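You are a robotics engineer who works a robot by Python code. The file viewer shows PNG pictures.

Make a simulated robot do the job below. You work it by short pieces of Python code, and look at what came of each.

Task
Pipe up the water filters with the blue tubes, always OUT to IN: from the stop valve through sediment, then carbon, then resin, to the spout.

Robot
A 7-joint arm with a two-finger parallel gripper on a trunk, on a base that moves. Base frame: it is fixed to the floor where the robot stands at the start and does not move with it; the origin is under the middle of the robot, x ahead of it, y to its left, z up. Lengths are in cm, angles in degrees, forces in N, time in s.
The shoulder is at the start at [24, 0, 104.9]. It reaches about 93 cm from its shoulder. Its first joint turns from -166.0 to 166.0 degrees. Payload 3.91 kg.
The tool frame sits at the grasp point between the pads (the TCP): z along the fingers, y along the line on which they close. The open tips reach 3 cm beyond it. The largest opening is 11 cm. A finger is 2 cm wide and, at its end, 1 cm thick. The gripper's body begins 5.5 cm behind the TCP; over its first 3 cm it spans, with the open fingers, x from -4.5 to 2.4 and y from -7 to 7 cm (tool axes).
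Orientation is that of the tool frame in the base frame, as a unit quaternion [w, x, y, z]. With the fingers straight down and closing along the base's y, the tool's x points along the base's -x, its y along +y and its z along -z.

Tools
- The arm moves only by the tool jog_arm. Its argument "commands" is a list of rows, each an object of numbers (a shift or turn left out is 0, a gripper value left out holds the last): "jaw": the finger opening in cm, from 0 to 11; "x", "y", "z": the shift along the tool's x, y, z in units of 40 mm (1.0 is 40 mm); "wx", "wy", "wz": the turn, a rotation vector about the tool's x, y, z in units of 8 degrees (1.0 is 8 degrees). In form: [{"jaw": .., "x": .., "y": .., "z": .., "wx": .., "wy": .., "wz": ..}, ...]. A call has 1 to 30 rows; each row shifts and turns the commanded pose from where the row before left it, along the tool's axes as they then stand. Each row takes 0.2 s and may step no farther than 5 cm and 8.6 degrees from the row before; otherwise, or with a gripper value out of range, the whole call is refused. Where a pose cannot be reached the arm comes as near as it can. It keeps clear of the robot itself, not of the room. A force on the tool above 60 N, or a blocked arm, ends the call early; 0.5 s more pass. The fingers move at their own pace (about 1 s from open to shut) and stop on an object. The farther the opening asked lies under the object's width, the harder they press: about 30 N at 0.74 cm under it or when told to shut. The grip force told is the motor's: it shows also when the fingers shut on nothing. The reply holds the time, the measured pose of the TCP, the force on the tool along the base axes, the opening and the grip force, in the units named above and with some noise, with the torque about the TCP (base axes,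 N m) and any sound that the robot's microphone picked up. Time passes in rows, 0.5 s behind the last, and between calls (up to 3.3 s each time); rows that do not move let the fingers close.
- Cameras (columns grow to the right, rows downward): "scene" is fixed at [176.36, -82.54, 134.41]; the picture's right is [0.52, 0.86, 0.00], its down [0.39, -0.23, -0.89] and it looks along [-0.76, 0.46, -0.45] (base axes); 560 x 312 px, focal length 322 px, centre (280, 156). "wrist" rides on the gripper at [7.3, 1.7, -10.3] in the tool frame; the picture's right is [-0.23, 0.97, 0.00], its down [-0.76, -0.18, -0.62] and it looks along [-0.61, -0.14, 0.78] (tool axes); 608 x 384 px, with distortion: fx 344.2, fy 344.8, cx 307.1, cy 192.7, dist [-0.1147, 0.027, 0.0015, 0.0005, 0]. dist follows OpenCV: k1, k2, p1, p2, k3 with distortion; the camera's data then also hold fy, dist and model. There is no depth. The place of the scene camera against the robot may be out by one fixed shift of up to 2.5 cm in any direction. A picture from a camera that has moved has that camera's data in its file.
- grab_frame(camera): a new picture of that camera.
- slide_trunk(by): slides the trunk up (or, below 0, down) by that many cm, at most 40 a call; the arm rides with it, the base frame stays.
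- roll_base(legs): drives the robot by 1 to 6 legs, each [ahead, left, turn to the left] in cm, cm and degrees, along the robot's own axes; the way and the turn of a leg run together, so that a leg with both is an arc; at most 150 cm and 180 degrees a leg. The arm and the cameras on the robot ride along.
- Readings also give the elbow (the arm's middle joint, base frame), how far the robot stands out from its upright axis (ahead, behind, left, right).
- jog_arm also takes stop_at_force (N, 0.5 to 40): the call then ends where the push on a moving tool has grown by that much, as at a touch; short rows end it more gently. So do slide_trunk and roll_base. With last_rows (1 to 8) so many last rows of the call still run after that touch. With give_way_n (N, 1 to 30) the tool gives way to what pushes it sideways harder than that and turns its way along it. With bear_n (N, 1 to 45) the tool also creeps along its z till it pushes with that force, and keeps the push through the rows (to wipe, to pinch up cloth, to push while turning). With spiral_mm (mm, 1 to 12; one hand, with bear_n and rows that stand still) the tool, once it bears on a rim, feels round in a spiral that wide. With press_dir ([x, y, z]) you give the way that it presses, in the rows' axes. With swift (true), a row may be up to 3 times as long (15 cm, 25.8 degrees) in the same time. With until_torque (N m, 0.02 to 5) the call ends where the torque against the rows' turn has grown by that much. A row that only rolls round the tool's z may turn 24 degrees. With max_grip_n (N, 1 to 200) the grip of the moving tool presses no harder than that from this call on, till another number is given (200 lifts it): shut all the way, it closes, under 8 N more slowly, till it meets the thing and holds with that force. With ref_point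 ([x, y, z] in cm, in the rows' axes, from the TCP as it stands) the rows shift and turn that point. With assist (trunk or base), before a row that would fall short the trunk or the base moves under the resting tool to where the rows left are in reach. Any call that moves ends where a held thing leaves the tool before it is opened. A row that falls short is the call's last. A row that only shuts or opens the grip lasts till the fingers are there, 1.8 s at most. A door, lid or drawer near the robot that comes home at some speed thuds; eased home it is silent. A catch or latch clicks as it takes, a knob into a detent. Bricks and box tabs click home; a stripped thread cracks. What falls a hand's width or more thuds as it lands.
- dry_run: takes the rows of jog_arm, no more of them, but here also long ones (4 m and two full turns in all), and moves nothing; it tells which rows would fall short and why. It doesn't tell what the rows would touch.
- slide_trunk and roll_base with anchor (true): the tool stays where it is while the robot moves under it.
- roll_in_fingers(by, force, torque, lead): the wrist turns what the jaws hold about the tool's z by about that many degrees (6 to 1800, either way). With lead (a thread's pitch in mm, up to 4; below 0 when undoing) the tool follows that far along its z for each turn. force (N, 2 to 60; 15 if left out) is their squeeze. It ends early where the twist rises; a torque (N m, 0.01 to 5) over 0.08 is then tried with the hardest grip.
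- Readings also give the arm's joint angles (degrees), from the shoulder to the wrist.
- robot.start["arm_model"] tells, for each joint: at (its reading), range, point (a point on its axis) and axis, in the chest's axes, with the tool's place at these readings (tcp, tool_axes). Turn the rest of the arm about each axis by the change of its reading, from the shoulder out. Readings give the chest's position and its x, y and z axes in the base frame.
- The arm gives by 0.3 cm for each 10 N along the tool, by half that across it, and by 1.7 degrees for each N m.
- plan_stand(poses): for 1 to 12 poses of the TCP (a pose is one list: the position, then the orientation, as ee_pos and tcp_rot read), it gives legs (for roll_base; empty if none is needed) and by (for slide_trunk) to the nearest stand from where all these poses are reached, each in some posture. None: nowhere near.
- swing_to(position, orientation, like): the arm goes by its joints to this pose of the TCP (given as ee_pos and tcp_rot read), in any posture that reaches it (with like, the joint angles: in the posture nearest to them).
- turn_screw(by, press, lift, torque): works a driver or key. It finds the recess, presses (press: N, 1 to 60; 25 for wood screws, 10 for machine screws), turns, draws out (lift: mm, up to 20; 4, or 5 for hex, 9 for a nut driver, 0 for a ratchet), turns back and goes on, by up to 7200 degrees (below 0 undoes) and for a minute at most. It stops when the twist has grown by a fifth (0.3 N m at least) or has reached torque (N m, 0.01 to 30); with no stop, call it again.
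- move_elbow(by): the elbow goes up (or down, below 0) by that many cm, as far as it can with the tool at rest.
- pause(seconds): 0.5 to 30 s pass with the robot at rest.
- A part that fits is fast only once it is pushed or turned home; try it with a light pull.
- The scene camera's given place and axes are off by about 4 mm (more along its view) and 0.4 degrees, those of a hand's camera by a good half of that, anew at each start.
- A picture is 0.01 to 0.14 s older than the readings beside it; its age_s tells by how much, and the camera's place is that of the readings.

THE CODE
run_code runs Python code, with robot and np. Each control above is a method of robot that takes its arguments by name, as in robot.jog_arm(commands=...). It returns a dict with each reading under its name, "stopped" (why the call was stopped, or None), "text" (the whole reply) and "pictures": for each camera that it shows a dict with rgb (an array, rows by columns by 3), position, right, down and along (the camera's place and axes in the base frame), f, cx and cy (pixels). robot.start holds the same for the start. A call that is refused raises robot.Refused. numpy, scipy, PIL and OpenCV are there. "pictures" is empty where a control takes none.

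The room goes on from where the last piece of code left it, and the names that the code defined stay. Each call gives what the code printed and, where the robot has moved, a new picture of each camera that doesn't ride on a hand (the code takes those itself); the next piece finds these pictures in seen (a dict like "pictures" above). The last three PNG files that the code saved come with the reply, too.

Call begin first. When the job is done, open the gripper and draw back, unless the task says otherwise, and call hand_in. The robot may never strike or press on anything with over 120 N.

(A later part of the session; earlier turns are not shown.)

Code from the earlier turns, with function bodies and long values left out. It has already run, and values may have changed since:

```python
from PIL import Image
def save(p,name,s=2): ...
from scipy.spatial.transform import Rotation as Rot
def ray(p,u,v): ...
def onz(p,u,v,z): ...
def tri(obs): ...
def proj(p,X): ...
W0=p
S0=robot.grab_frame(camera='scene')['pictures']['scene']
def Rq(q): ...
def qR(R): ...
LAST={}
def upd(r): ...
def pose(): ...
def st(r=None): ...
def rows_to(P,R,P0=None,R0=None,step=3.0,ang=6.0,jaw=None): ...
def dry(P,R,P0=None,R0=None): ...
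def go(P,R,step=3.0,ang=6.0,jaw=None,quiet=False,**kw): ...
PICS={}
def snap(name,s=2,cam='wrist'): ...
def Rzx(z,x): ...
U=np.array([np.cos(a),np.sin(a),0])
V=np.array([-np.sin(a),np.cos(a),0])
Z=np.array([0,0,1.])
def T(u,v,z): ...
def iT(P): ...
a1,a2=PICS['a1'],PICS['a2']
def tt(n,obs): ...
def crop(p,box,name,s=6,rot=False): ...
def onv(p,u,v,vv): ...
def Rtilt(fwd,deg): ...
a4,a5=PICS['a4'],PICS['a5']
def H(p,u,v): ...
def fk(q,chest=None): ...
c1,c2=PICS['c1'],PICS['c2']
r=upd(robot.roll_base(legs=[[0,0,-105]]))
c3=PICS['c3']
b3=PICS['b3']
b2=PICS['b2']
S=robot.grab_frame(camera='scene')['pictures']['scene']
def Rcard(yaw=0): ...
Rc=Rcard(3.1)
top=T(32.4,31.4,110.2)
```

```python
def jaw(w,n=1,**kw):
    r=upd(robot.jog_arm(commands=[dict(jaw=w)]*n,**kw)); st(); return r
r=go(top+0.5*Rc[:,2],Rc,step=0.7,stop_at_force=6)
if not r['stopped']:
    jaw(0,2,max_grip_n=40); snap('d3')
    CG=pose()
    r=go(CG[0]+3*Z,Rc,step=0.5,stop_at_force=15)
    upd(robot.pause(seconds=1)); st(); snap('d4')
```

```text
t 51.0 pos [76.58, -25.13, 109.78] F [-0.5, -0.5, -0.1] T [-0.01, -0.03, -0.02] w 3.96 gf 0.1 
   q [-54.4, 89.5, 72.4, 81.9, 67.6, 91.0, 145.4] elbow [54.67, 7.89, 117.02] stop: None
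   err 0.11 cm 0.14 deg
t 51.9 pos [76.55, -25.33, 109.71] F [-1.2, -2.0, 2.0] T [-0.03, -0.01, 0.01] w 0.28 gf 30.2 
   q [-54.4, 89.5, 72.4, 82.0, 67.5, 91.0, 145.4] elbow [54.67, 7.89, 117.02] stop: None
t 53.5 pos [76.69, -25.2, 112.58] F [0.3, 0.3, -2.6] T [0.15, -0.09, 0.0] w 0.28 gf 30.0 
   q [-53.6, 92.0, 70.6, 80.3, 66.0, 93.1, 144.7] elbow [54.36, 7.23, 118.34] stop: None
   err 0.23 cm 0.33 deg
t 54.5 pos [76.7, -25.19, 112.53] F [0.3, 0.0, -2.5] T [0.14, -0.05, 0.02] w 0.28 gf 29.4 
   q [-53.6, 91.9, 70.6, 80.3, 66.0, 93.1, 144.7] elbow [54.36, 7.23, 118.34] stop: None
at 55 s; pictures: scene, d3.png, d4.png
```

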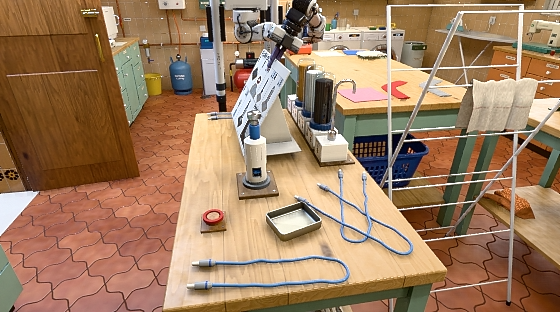

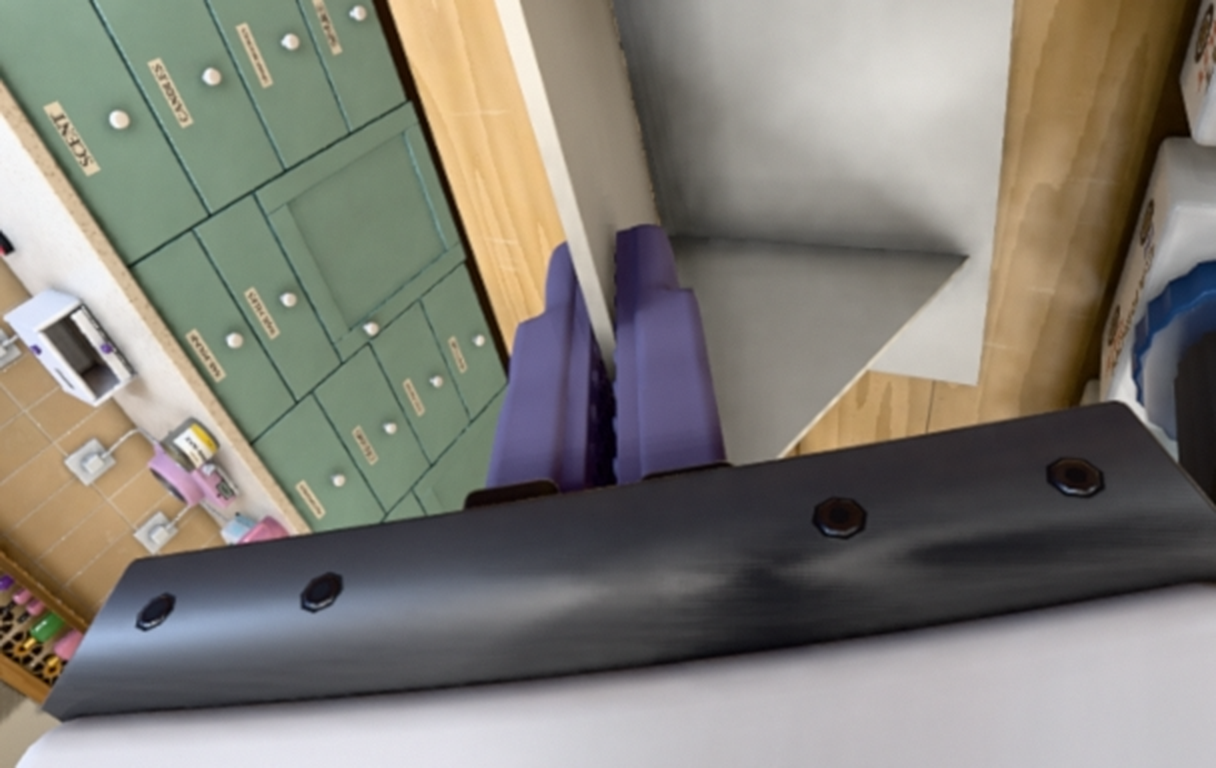

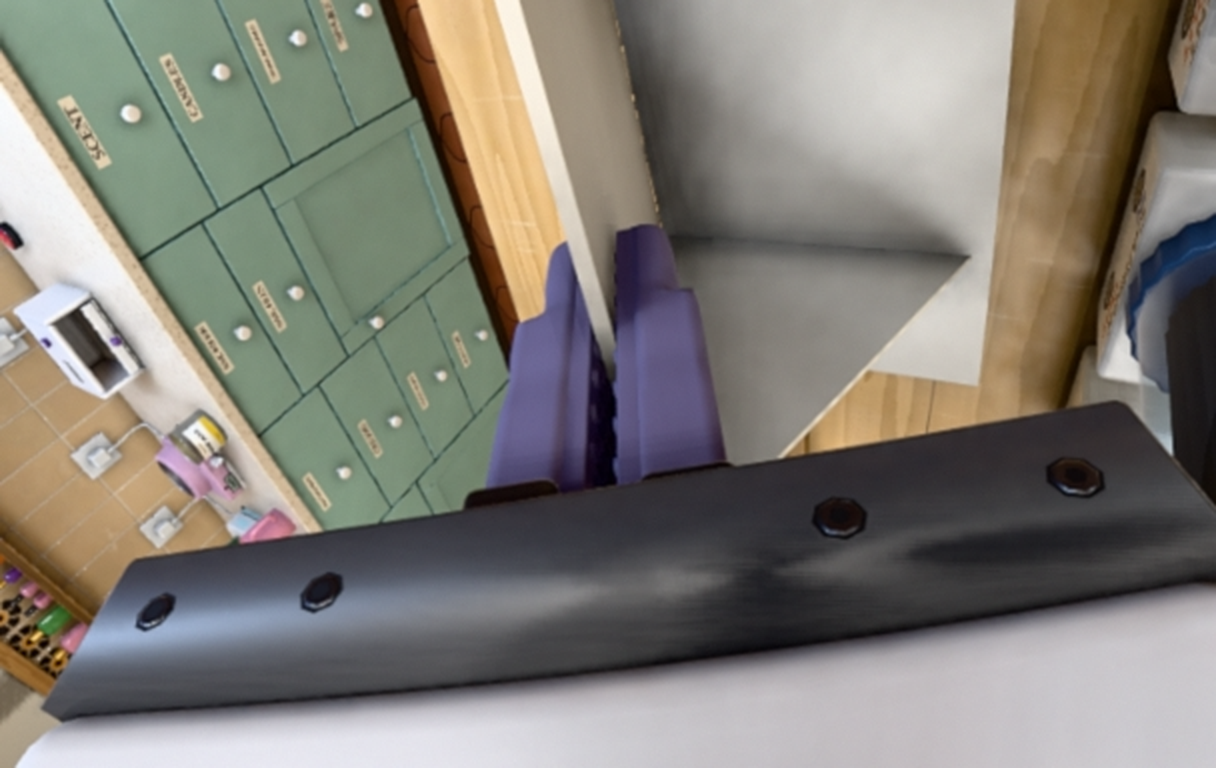

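```python
print(iT(CG[0]))
dry(T(32.4,24,121),Rc)
go(T(32.4,27,116),Rc,step=1.5,stop_at_force=8)
go(T(20,21,122),Rc,step=2)
r=upd(robot.roll_base(legs=[[-30,0,0]])); print(r['text'])
print(iT(pose()[0]))
dry(T(-22,22,122),Rcard(90))
```

```text
[ 32.57  30.94 109.71]
every row is in reach
t 57.1 pos [75.02, -28.96, 116.12] F [0.6, 0.3, -3.5] T [0.19, -0.08, 0.01] w 0.28 gf 30.5 
   q [-50.3, 94.7, 68.7, 80.7, 64.3, 92.8, 139.7] elbow [55.37, 5.48, 120.59] stop: None
   err 0.13 cm 0.30 deg
t 59.2 pos [61.17, -30.08, 121.99] F [0.0, 0.2, -1.7] T [0.16, -0.02, -0.01] w 0.28 gf 30.4 
   q [-58.4, 100.2, 60.9, 104.2, 55.2, 89.4, 120.8] elbow [52.26, 9.95, 123.5] stop: None
   err 0.08 cm 0.36 deg
clock: 61.5
ee_pos: [33.11, -19.05, 121.97]
tcp_rot: [-0.042, 0.157, 0.953, -0.256]
ft_force: [0.9, 0.2, -1.8]
wrist_torque: [0.18, -0.08, -0.03]
grip_width: 0.28
grip_force: 30.2
joint angles: [-58.3, 100.1, 60.9, 104.1, 55.2, 89.5, 120.8]
elbow: [24.34, 20.74, 123.98]
trunk travel left (down, up): [-67.0, 1.2]
robot x, y, heading: [-27.98, 11.26, -21.9]
stands out: [72.5, 34.0, 35.4, 34.0]
chest position: [-14.96, 5.88, 115.49]
chest axes: [[0.9293, -0.3694, 0.0002], [0.3694, 0.9293, 0.0], [-0.0002, 0.0, 1.0]]
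[-10.21  21.09 121.97]
every row is in reach
at 62 s; pictures: scene
```

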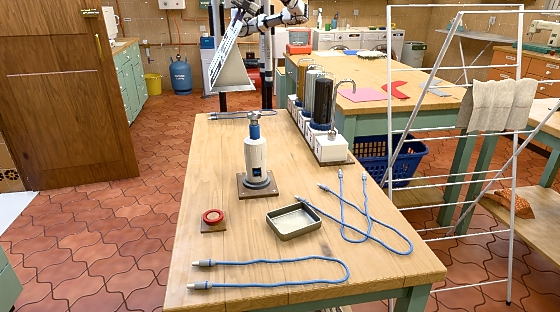

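```python
go(T(-20,22,122),Rcard(90),ang=4)
snap('e1')
```

```text
t 66.3 pos [24.28, -14.69, 122.17] F [0.7, -0.5, -1.8] T [0.05, 0.16, -0.01] w 0.28 gf 30.1 
   q [-67.8, 111.5, 48.8, 134.7, 75.1, 93.6, 14.0] elbow [18.8, 23.87, 130.98] stop: None
   err 0.18 cm 0.35 deg
at 66 s; pictures: scene, e1.png
```

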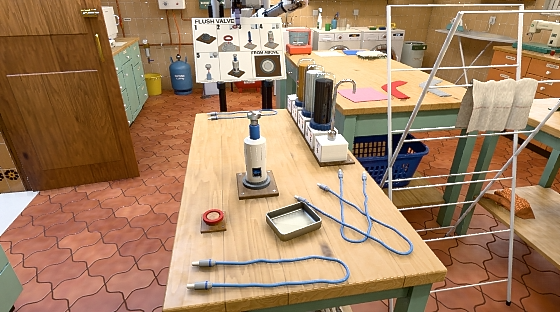

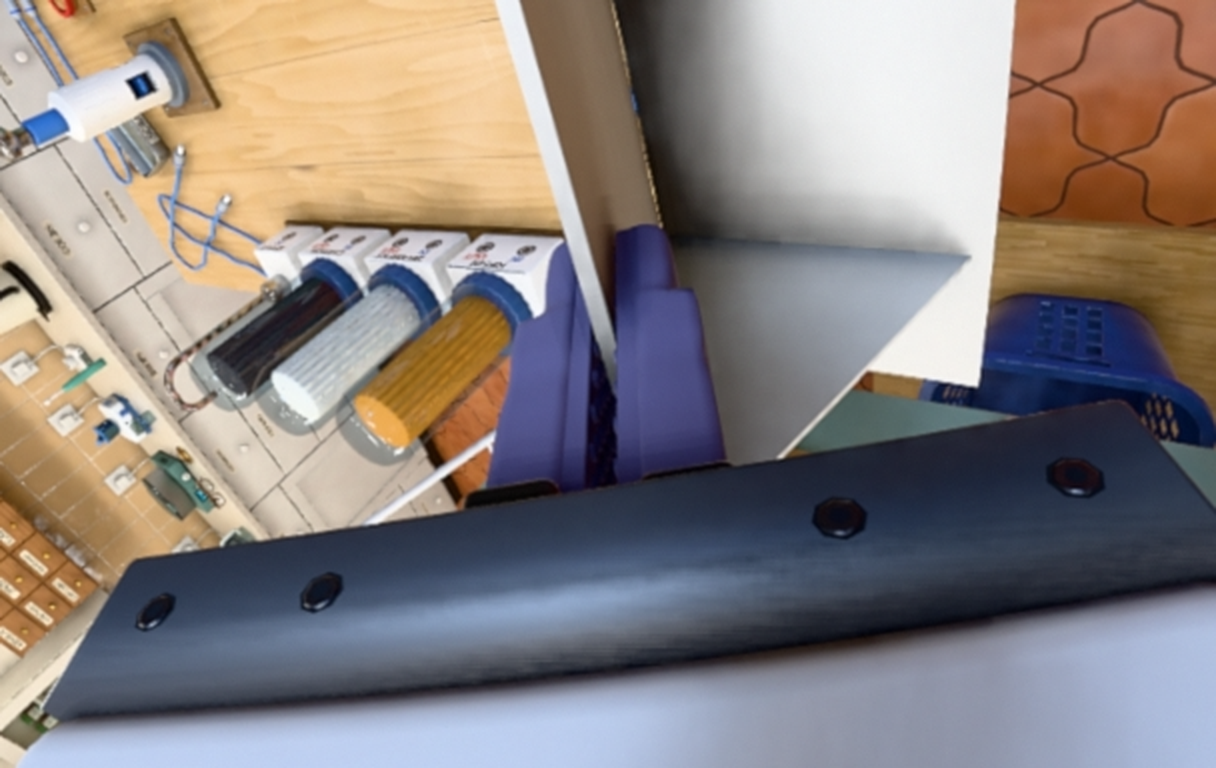

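```python
r=upd(robot.roll_base(legs=[[0,0,90]])); print(r['text']); print(iT(pose()[0])); snap('e2')
```

```text
clock: 70.5
ee_pos: [-2.51, 63.44, 121.96]
tcp_rot: [-0.257, 0.949, -0.177, 0.048]
ft_force: [0.3, 0.3, -2.6]
wrist_torque: [-0.15, 0.05, -0.01]
grip_width: 0.28
grip_force: 30.2
joint angles: [-67.9, 111.4, 48.7, 134.8, 75.1, 93.6, 14.2]
elbow: [-41.11, 57.85, 130.92]
trunk travel left (down, up): [-67.1, 1.2]
robot x, y, heading: [-28.06, 11.12, 68.5]
stands out: [60.6, 34.0, 35.5, 34.0]
chest position: [-22.9, 24.13, 115.65]
chest axes: [[0.3647, 0.9311, -0.0002], [-0.9311, 0.3647, -0.0001], [-0.0001, 0.0002, 1.0]]
[-73.25  85.11 121.96]
at 70 s; pictures: scene, e2.png
```

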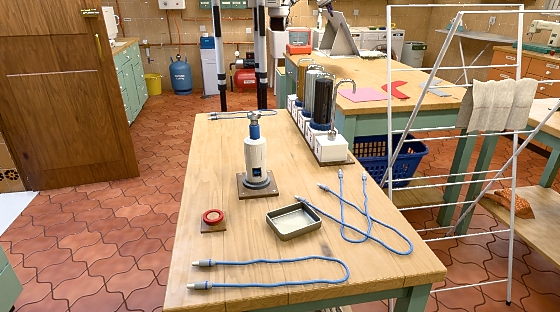

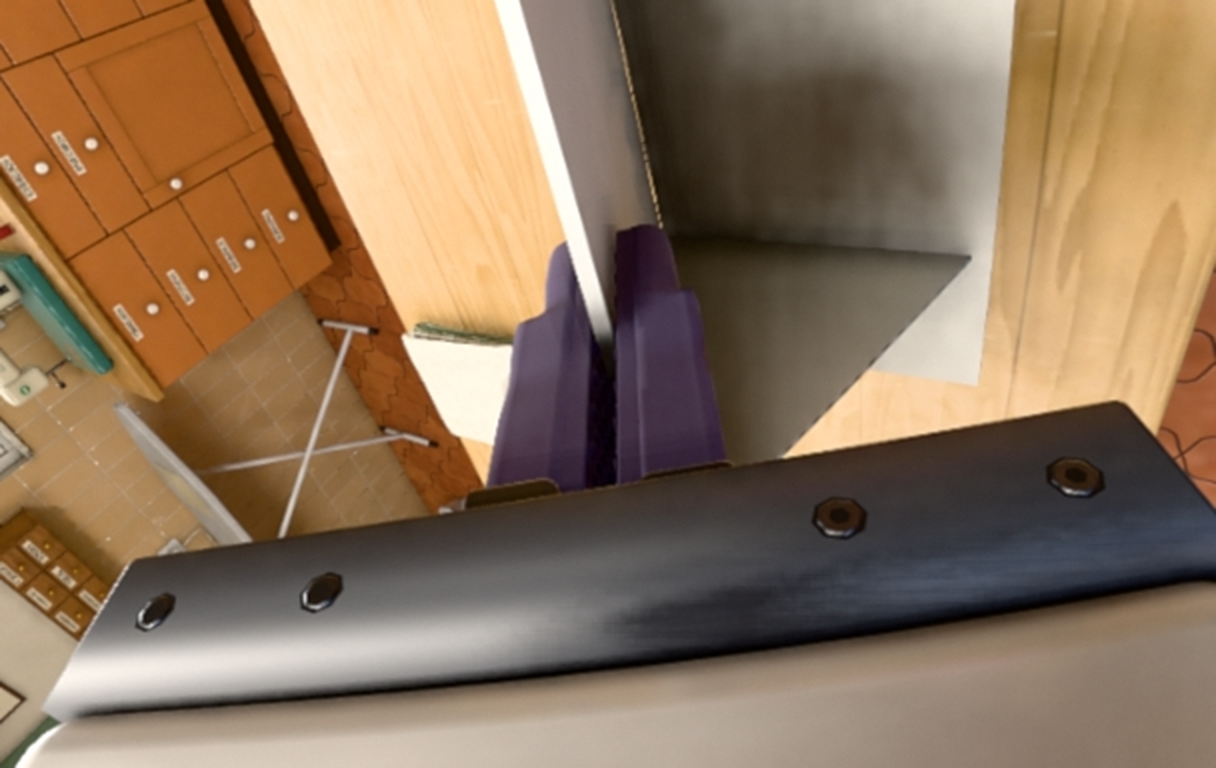

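```python
e2=PICS['e2']
print(iT(onz(e2,405/2,335/2,86)),iT(onz(e2,510/2,345/2,86)),iT(onz(e2,1170/2,400/2,84.5)))
r=upd(robot.slide_trunk(by=-9)); st()
P,R=pose()
r=go(P-5*Z,R,step=0.2,stop_at_force=3.5)
upd(robot.pause(seconds=1)); st(); snap('e3')
```

```text
[-108.5   147.83   86.  ] [-107.13  129.25   86.  ] [-102.79   68.7    84.5 ]
t 72.2 pos [-2.33, 63.5, 113.1] F [-0.3, 0.6, -3.6] T [-0.16, 0.1, 0.02] w 0.28 gf 29.3 
   q [-67.8, 111.3, 48.8, 134.9, 75.2, 93.7, 14.1] elbow [-41.03, 57.86, 122.01] stop: None
t 76.5 pos [-2.45, 63.44, 109.77] F [-0.5, -0.4, -2.9] T [-0.19, 0.01, -0.06] w 0.28 gf 29.8 
   q [-68.2, 109.6, 52.7, 138.8, 78.8, 91.2, 12.1] elbow [-41.6, 58.25, 120.59] stop: stopped in row 19: the force on the tool changed by as much as was asked; the commanded pose now lies on the row's line, as far along as the tool got
   err 1.68 cm 0.26 deg
clock: 76.5
ee_pos: [-2.45, 63.44, 109.77]
tcp_rot: [-0.256, 0.949, -0.177, 0.049]
ft_force: [-0.5, -0.4, -2.9]
wrist_torque: [-0.19, 0.01, -0.06]
grip_width: 0.28
grip_force: 29.8
joint angles: [-68.2, 109.6, 52.7, 138.8, 78.8, 91.2, 12.1]
elbow: [-41.6, 58.25, 120.59]
joints allow a turn about the tool's z of: [160.0, -90.0]
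trunk travel left (down, up): [-58.2, 10.1]
robot x, y, heading: [-28.06, 11.12, 68.5]
stands out: [60.6, 34.0, 36.1, 34.0]
chest position: [-22.81, 24.17, 106.54]
chest axes: [[0.3656, 0.9308, -0.0001], [-0.9308, 0.3656, 0.0], [0.0, 0.0001, 1.0]]
stopped in row 19: the force on the tool changed by as much as was asked; the commanded pose now lies on the row's line, as far along as the tool got
t 77.5 pos [-2.44, 63.45, 109.78] F [0.0, -0.1, -3.3] T [-0.12, 0.06, -0.01] w 0.28 gf 30.2 
   q [-68.2, 109.6, 52.7, 138.8, 78.8, 91.2, 12.1] elbow [-41.6, 58.25, 120.59] stop: None
at 78 s; pictures: scene, e3.png
```

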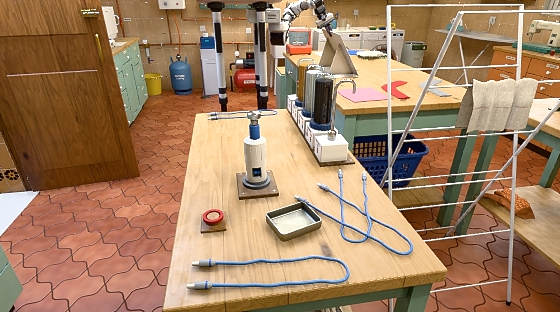

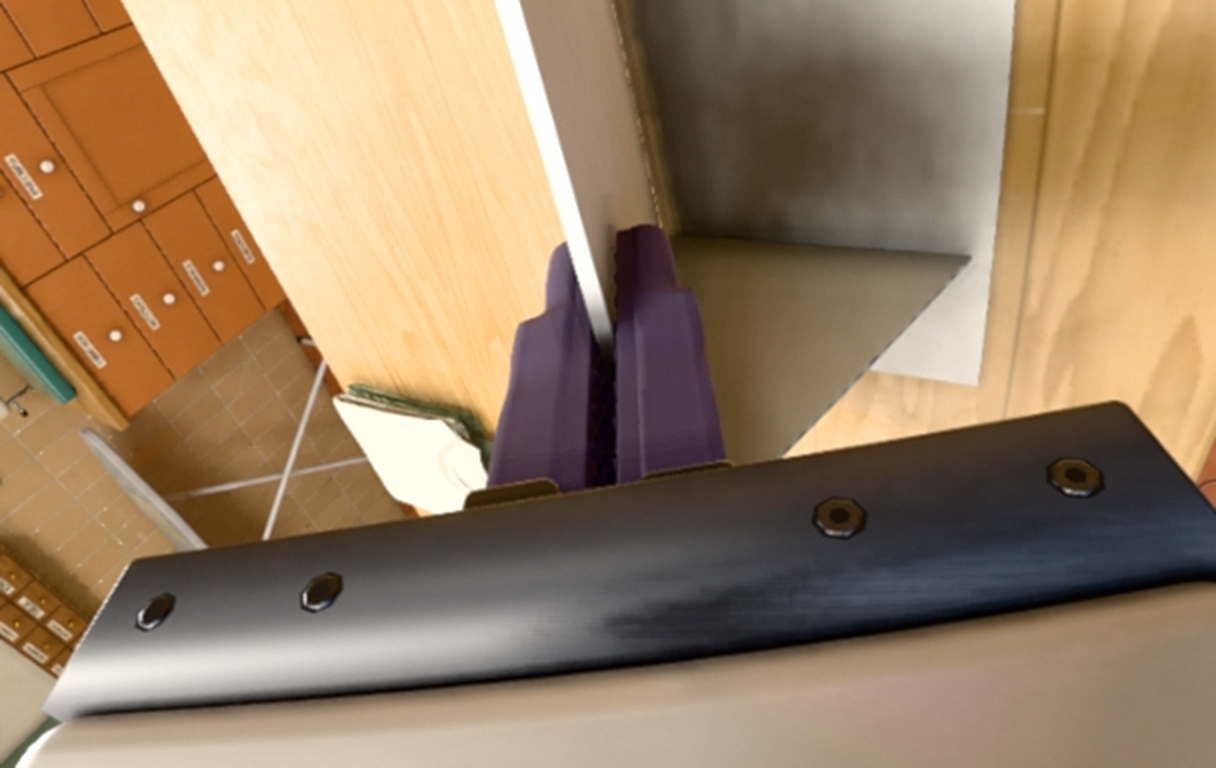

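```python
P,R=pose()
r=go(P-0.25*Z,R,step=0.1)
upd(robot.pause(seconds=0.6)); st()
```

```text
t 78.3 pos [-2.4, 63.38, 109.91] F [0.3, 1.8, 5.7] T [-0.18, 0.1, 0.0] w 0.28 gf 29.8 
   q [-68.3, 109.6, 52.6, 139.0, 78.9, 91.2, 12.0] elbow [-41.6, 58.25, 120.59] stop: None
   err 0.39 cm 0.25 deg
t 78.9 pos [-2.4, 63.39, 109.91] F [-0.3, 0.6, 5.2] T [-0.16, 0.08, -0.02] w 0.28 gf 30.5 
   q [-68.3, 109.6, 52.6, 138.9, 78.9, 91.2, 12.0] elbow [-41.6, 58.25, 120.59] stop: None
at 79 s; pictures: scene
```

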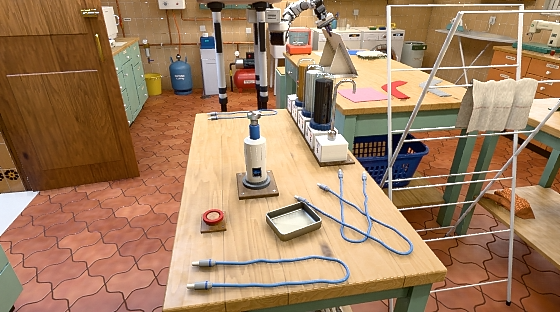

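```python
PARK=pose(); PARKBASE=LAST['robot x, y, heading']; PARKQ=LAST['joint angles']
jaw(4,3)
P,R=pose()
go(P-6*R[:,2],R,step=1); snap('e4')
r=upd(robot.slide_trunk(by=9.5)); st(); snap('e5')
```

```text
t 80.7 pos [-2.4, 63.4, 109.91] F [-0.1, -0.1, -0.4] T [0.01, 0.02, 0.01] w 4.0 gf 0.0 
   q [-68.3, 109.6, 52.6, 138.8, 78.7, 91.2, 12.0] elbow [-41.6, 58.25, 120.59] stop: None
t 82.4 pos [-3.63, 60.51, 114.68] F [0.1, -0.1, 0.0] T [-0.01, 0.01, -0.03] w 4.0 gf 0.0 
   q [-69.6, 112.1, 42.5, 136.3, 69.8, 96.0, 12.5] elbow [-41.69, 56.96, 122.83] stop: None
   err 0.44 cm 0.00 deg
t 84.0 pos [-3.68, 60.66, 124.14] F [0.3, -0.5, -0.1] T [0.01, -0.02, -0.05] w 4.0 gf 0.0 
   q [-69.5, 112.0, 42.6, 136.4, 69.9, 96.0, 12.5] elbow [-41.51, 56.89, 131.81] stop: None
at 84 s; pictures: scene, e4.png, e5.png
```

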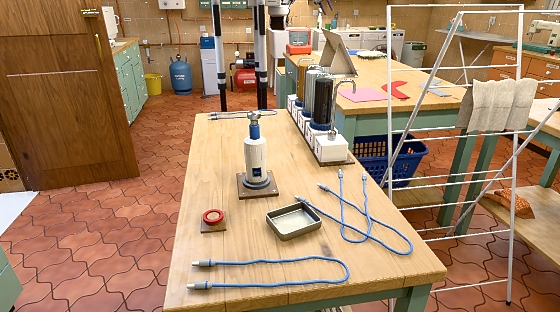

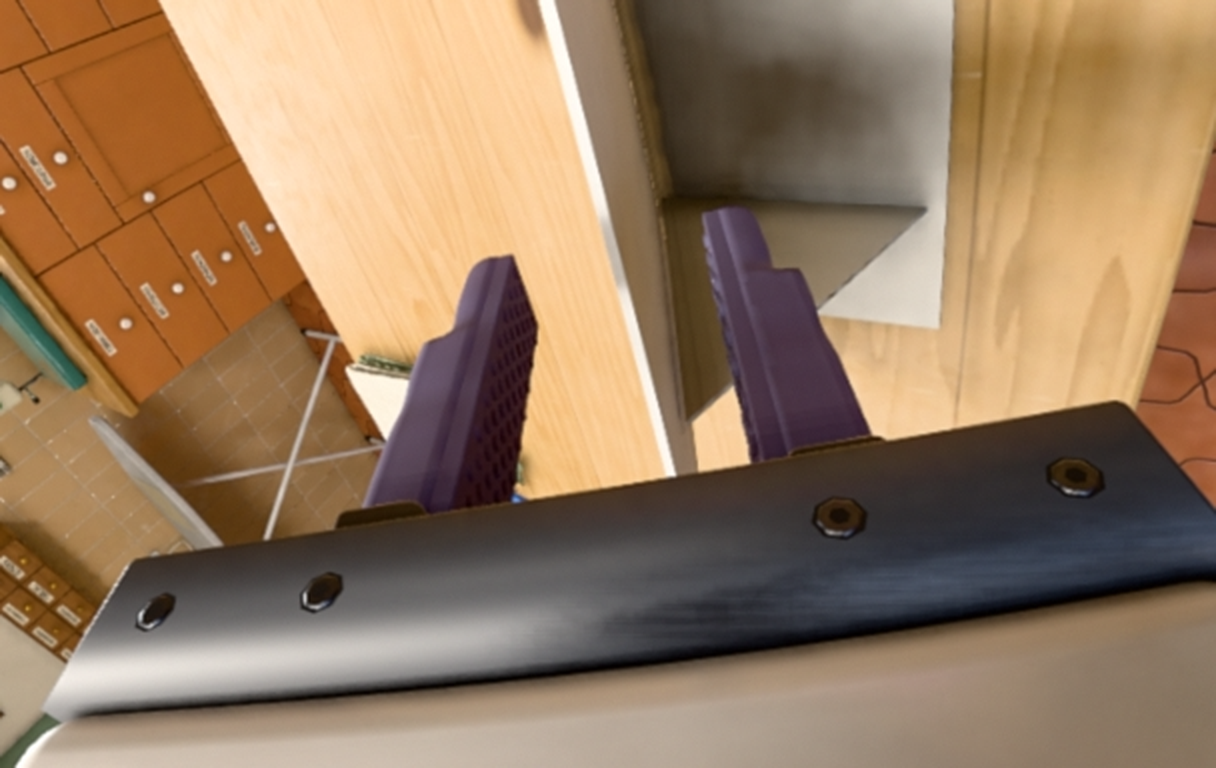

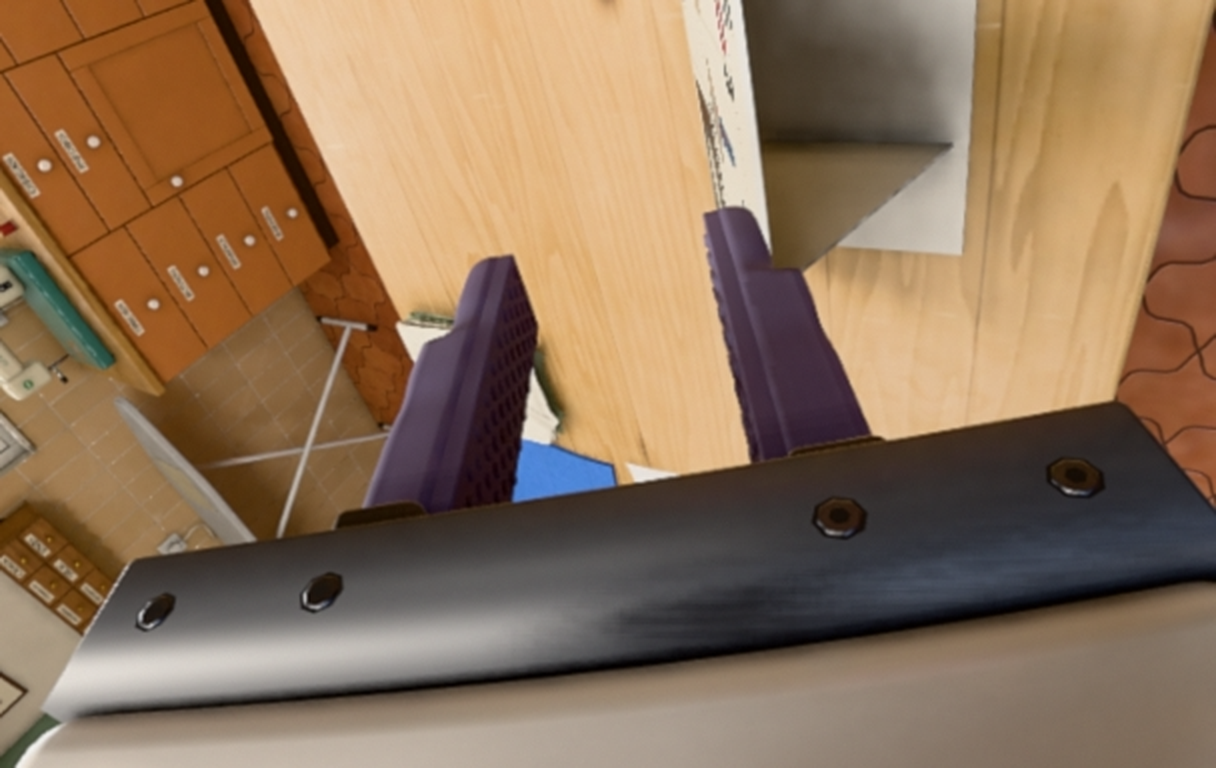

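```python
for n,(p,u,v) in dict(a=(a1,120,122),b=(a1,370,520),c=(c3,145,275),d=(c3,228,420),e=(W0,82,85),f=(W0,195,470),bin=(c3,58,245),mat=(a4,240,425),mat2=(a4,195,380),far=(a4,140,448)).items(): print(n,iT(onz(p,u/2,v/2,0)))
d1,d3=PICS['d1'],PICS['d3']
tt('knob',[H(d1,149,105),H(d3,120,119),H(c3,69,487)])
print('worktop',iT(onz(d1,160/2,243/2,88)),iT(onz(d1,332/2,528/2,88)))
r=upd(robot.roll_base(legs=[[0,0,-130]])); st(); print(LAST['robot x, y, heading'])
P,R=pose(); h=np.radians(LAST['robot x, y, heading'][2]); fw=np.array([np.cos(h),np.sin(h),0])
dry(P+3*fw,Rtilt(fw,25))
```

```text
a [ 23.51 -93.23   0.  ]
b [150.5  -94.31   0.  ]
c [ 23.22 -94.02   0.  ]
d [ 61.99 -94.27   0.  ]
e [ 23.4  -92.52   0.  ]
f [119.74 -93.67   0.  ]
bin [  11.72 -110.73    0.  ]
mat [224.5  -53.41   0.  ]
mat2 [194.98 -61.19   0.  ]
far [246.36 -96.18   0.  ]
knob base [  47.67 -109.57   77.53] table [ 36.1  -58.04  77.53] [4.38, 3.36, 7.72]
worktop [ 56.26 -61.25  88.  ] [123.17 -67.13  88.  ]
t 89.8 pos [-6.43, -39.57, 124.23] F [-0.8, 0.2, 0.4] T [0.03, 0.02, -0.01] w 4.0 gf 0.1 
   q [-69.5, 112.1, 42.6, 136.4, 69.9, 96.1, 12.5] elbow [15.6, -8.55, 131.96] stop: None
[-27.93, 11.24, -62.1]
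every row is in reach
at 90 s; pictures: scene
```

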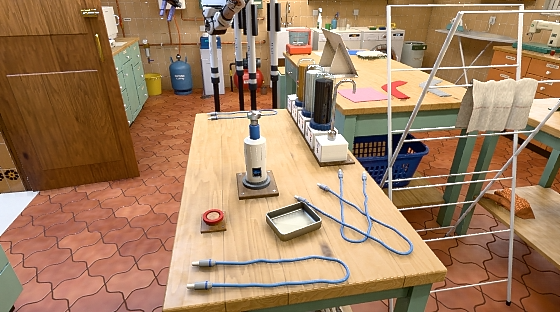

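```python
go(P+3*fw,Rtilt(fw,15),jaw=11); snap('f1')
```

```text
t 93.5 pos [-4.9, -42.25, 124.14] F [0.6, 0.0, -0.3] T [0.01, 0.02, 0.02] w 10.97 gf 0.1 
   q [-60.7, 110.0, 50.2, 123.7, 64.5, 104.3, 107.0] elbow [16.13, -13.61, 130.73] stop: None
   err 0.16 cm 0.15 deg
at 93 s; pictures: scene, f1.png
```

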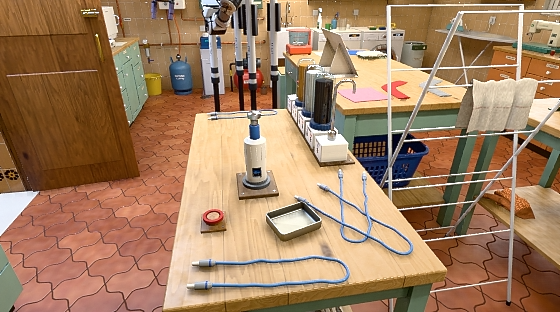

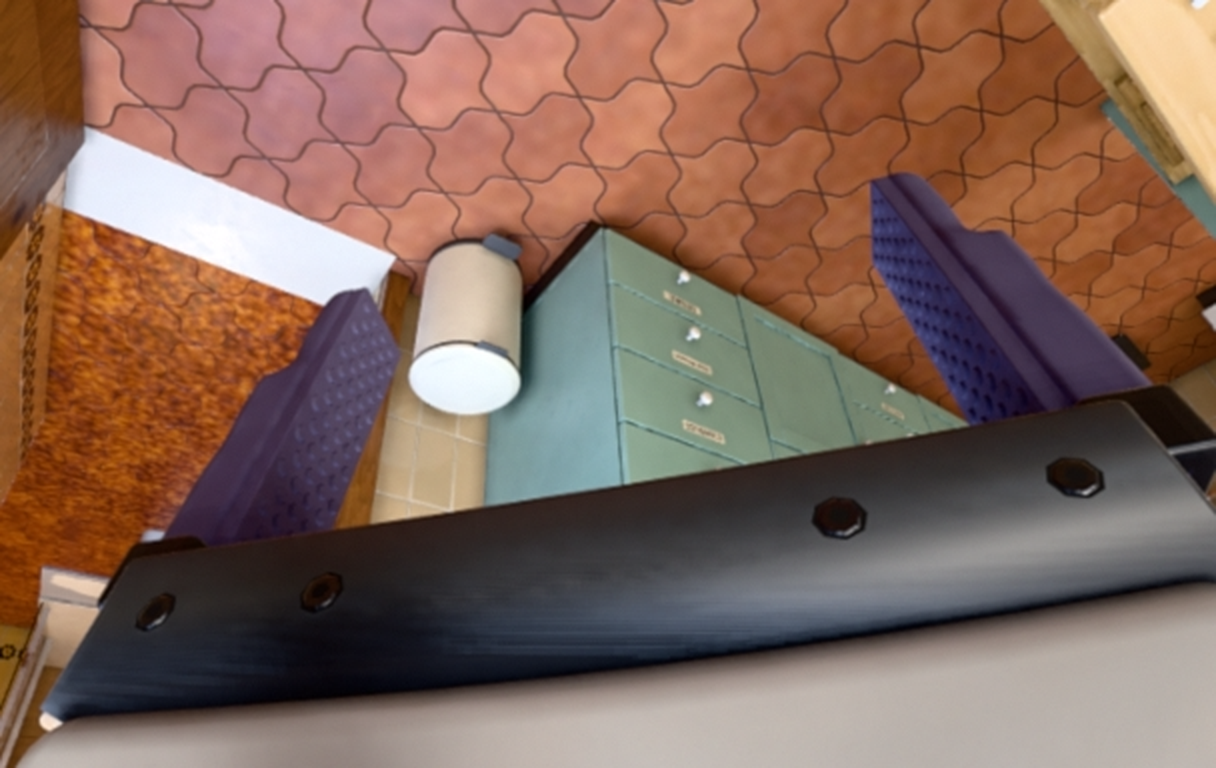

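```python
f1=PICS['f1']
print(iT(onz(f1,595/2,222/2,0)),iT(onz(f1,605/2,228/2,10)),iT(onz(f1,960/2,418/2,10)))
def basepose():
    x,y,h=LAST['robot x, y, heading']; t=iT([x,y,0]); return t[0],t[1],h+21.2
def drive(u,v,hd=None,**kw):
    x,y,h=LAST['robot x, y, heading']; tgt=T(u,v,0); d=tgt[:2]-[x,y]; c,s=np.cos(np.radians(h)),np.sin(np.radians(h))
    legs=[]
    if np.linalg.norm(d)>0.5: legs.append([float(c*d[0]+s*d[1]),float(-s*d[0]+c*d[1]),0])
    if hd is not None:
        dh=(hd-21.2-h+180)%360-180
        if abs(dh)>0.7: legs.append([0,0,float(dh)])
    if legs:
        r=upd(robot.roll_base(legs=legs,**kw))
        if r['stopped']: print(r['text'])
    print('base',np.round(basepose(),1),'tcp',iT(pose()[0]),'stands out',LAST['stands out'])
drive(-50,-41,90)
snap('f2')
```

```text
[ 24.43 -93.01   0.  ] [ 22.2  -86.64  10.  ] [172.54 -85.08  10.  ]
base [-49.7 -41.1  90.1] tcp [-45.58  16.92 124.24] stands out [60.8, 34.0, 34.1, 34.0]
at 103 s; pictures: scene, f2.png
```

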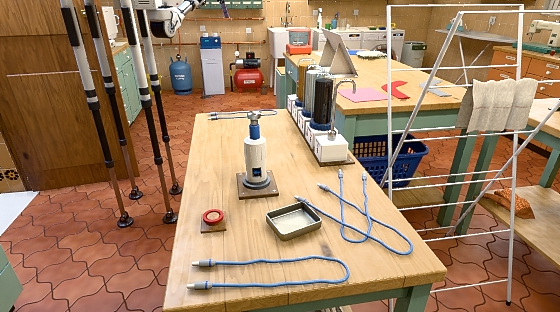

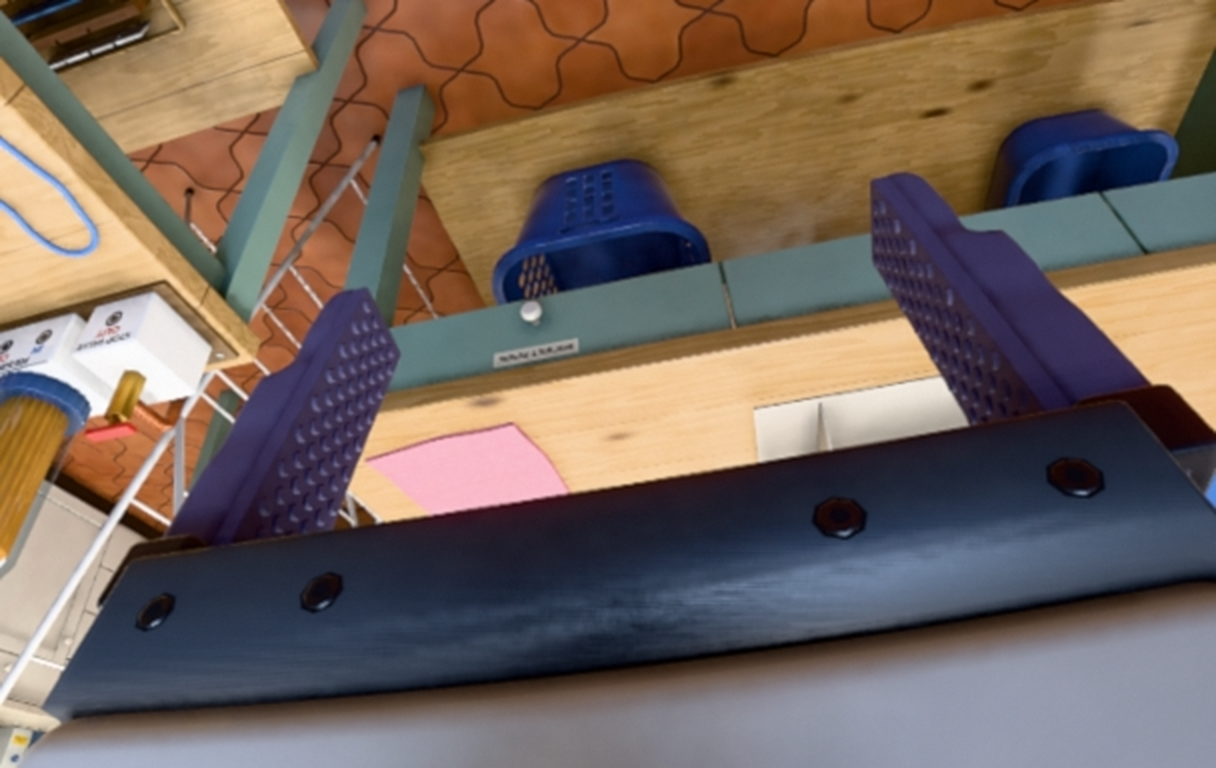

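```python
drive(28,-41,90)
snap('g1')
```

```text
base [ 27.4 -41.3  90. ] tcp [ 31.87  16.9  124.26] stands out [60.8, 34.0, 34.1, 34.0]
at 109 s; pictures: scene, g1.png
```

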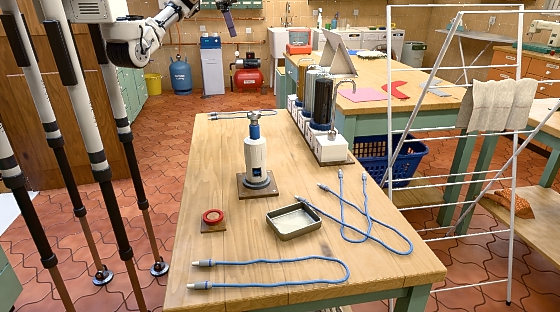

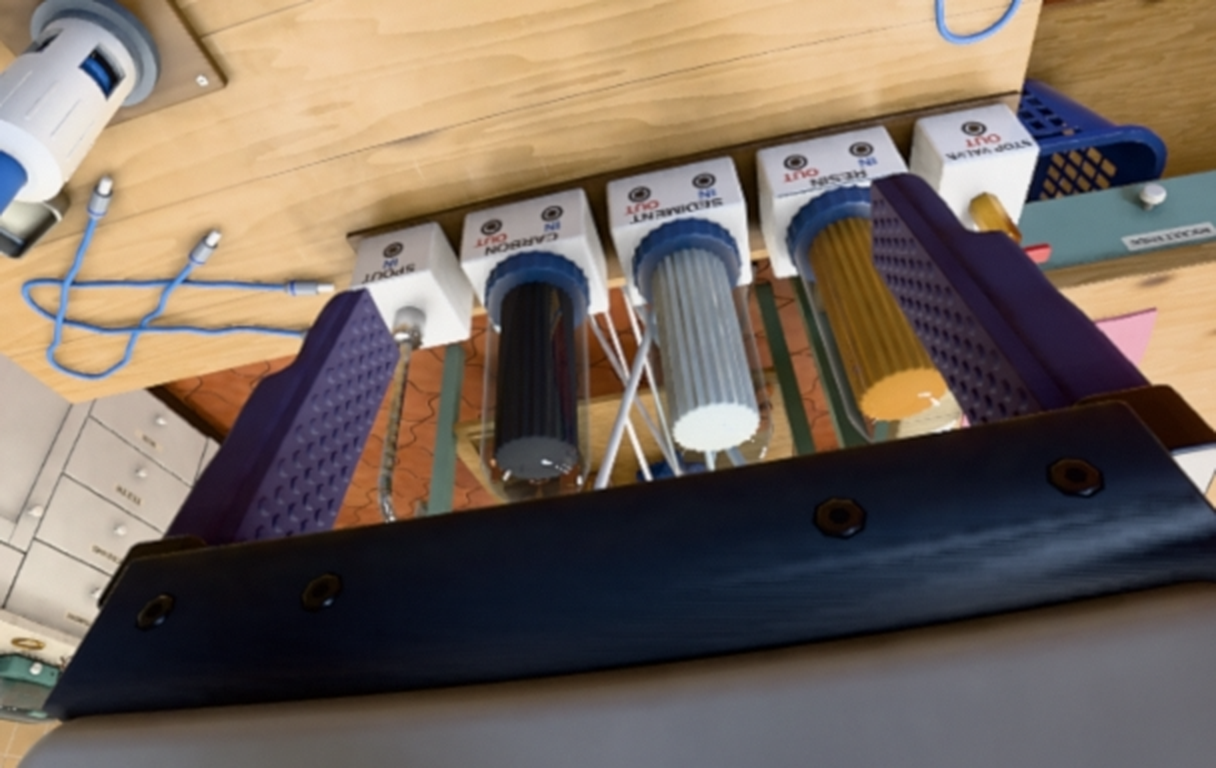

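```python
Rw=Rtilt(V,25)
dry(T(31,28,97),Rw)
go(T(31,26,104),Rw); 
go(T(31,31,93),Rw); upd(robot.pause(seconds=0.5)); snap('h31')
```

```text
every row is in reach
t 111.3 pos [73.22, -29.4, 103.88] F [-0.9, -0.6, -0.3] T [0.03, -0.04, -0.02] w 10.97 gf 0.1 
   q [-61.0, 95.8, 81.1, 133.1, 103.6, 85.3, 106.8] elbow [34.05, -38.42, 120.41] stop: None
   err 0.15 cm 0.36 deg
t 112.5 pos [75.19, -24.84, 93.05] F [-0.5, -1.0, 0.5] T [-0.02, 0.0, 0.02] w 10.97 gf 0.2 
   q [-56.8, 87.1, 97.0, 124.1, 119.7, 76.8, 108.8] elbow [36.29, -37.15, 114.58] stop: None
   err 0.16 cm 0.33 deg
at 113 s; pictures: scene, h31.png
```

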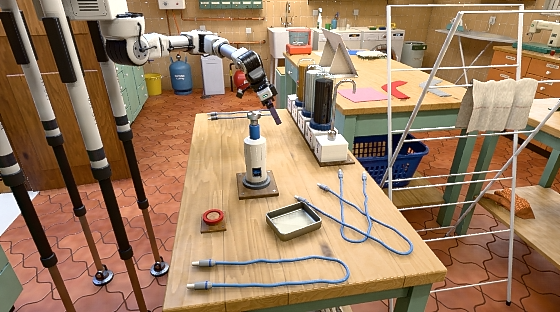

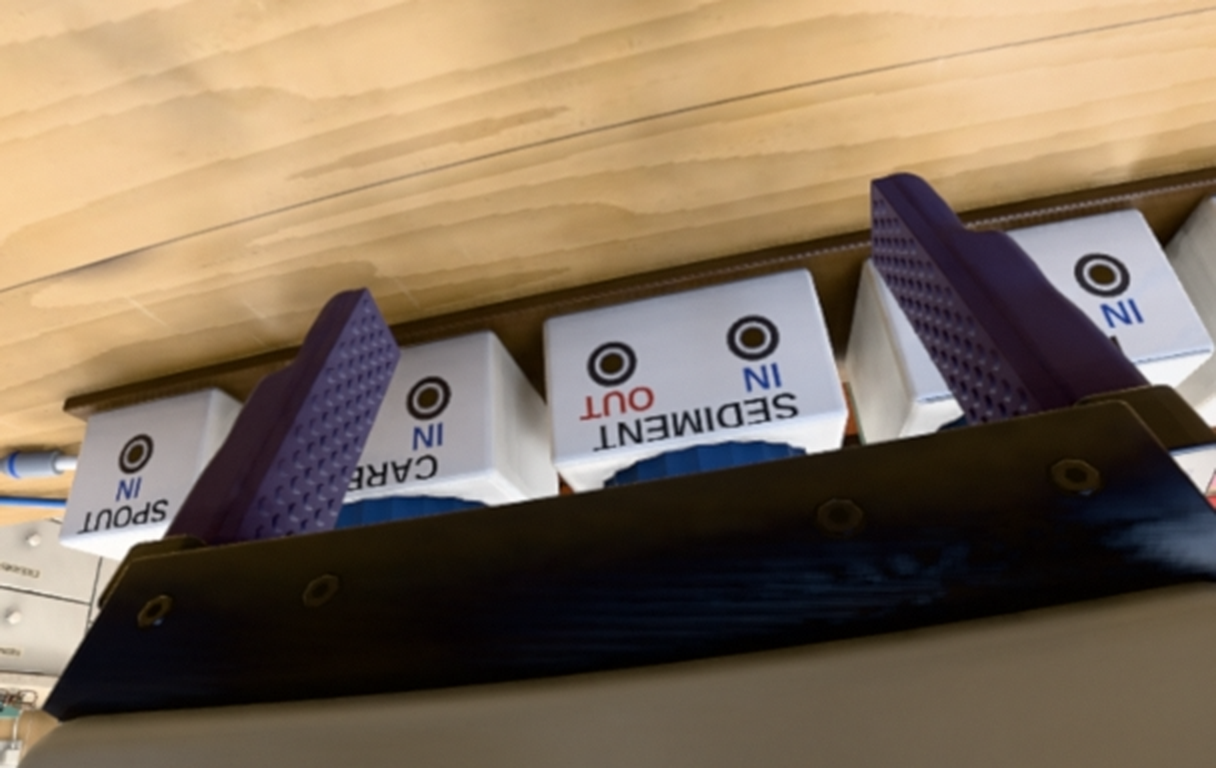

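```python
h=PICS['h31']
crop(h,(280,145,400,215),'c1',11)
S=robot.grab_frame(camera='scene')['pictures']['scene']
crop(S,(200,20,340,170),'c2',8)
```

```text
at 113 s; pictures: c1.png, c2.png
```

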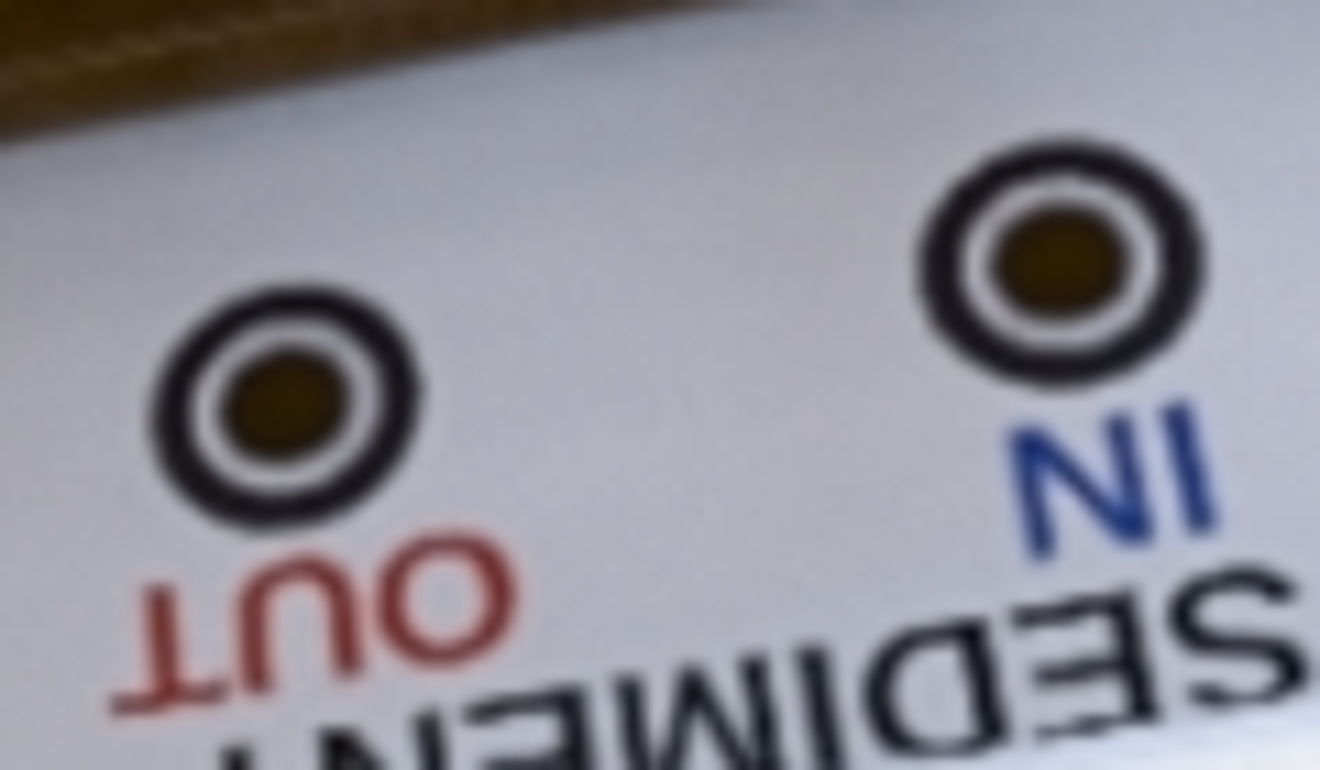

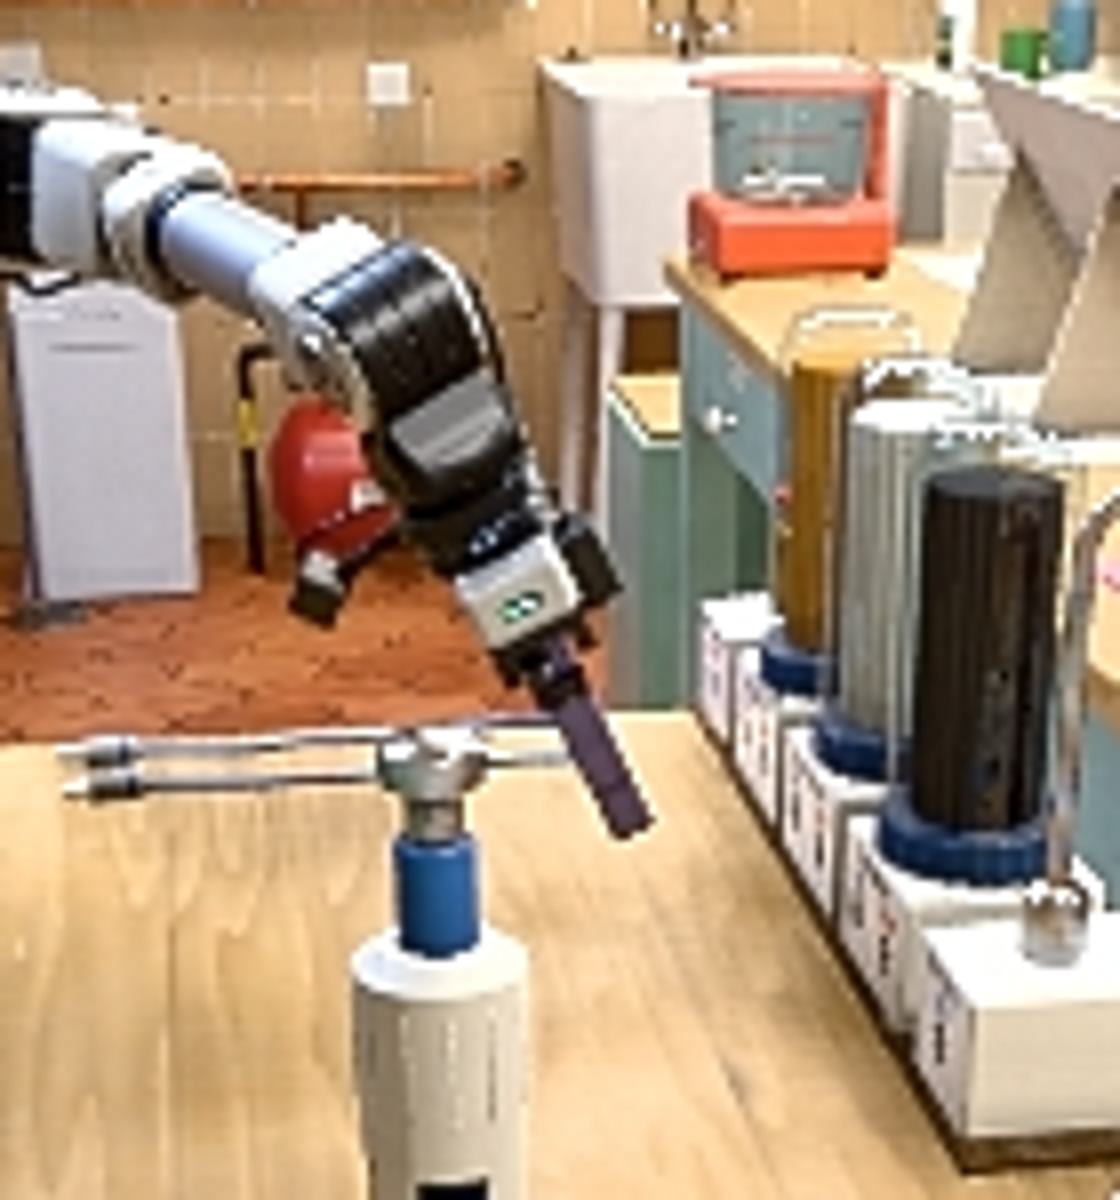

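```python
CAL=[]
def shot(name=None):
    upd(robot.pause(seconds=0.5))
    p=robot.grab_frame(camera='wrist')['pictures']['wrist']; p=dict(p); p['tcp']=pose(); p['q']=LAST['joint angles']; p['w']=LAST['grip_width']
    if name: PICS[name]=p; save(p,name+'.png',2)
    return p
def Rz(deg): return Rot.from_euler('z',deg,degrees=True).as_matrix()
def Ra(ax,deg): return Rot.from_rotvec(np.array(ax)*np.radians(deg)).as_matrix()
CAL.append(shot())
plan=[(T(22,33,92),Rw),(T(13,31,93),Rw),(T(7,35,91),Rw),(T(12,28,99),Rz(-25)@Rtilt(V,20)),(T(20,30,99),Rz(25)@Rtilt(V,15)),(T(26,26,97),Ra(V,20)@Rw),(T(33,27,97),Ra(V,-20)@Rw),
      (T(33,26,92),Rtilt(V,35)),(T(38,34,91),Rw),(T(45,32,93),Rw),(T(51,35,91),Rw),(T(44,28,100),Rz(-20)@Rtilt(V,10)),(T(36,24,104),Rtilt(V,10))]
for P,R in plan:
    r=go(P,R,quiet=True,stop_at_force=None) if False else go(P,R,quiet=True)
    if r['stopped']: break
    CAL.append(shot())
st()
def sheet(ps,name,cols=3,crop=(0,0,608,270),s=1):
    w,h=(crop[2]-crop[0])*s,(crop[3]-crop[1])*s
    im=Image.new('RGB',(w*cols,h*((len(ps)+cols-1)//cols)))
    for i,p in enumerate(ps):
        a=p['rgb'] if isinstance(p,dict) else p
        im.paste(Image.fromarray(a).crop(crop).resize((w,h),Image.BICUBIC),((i%cols)*w,(i//cols)*h))
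    im.save(name+'.png')
sheet(CAL,'sheet')
```

```text
t 137.2 pos [77.13, -33.07, 103.83] F [-0.3, -0.4, 0.0] T [0.02, -0.01, 0.0] w 10.97 gf 0.0 
   q [-51.2, 100.5, 81.7, 125.3, 86.1, 87.9, 104.8] elbow [39.45, -35.7, 122.79] stop: None
at 137 s; pictures: scene, sheet.png
```

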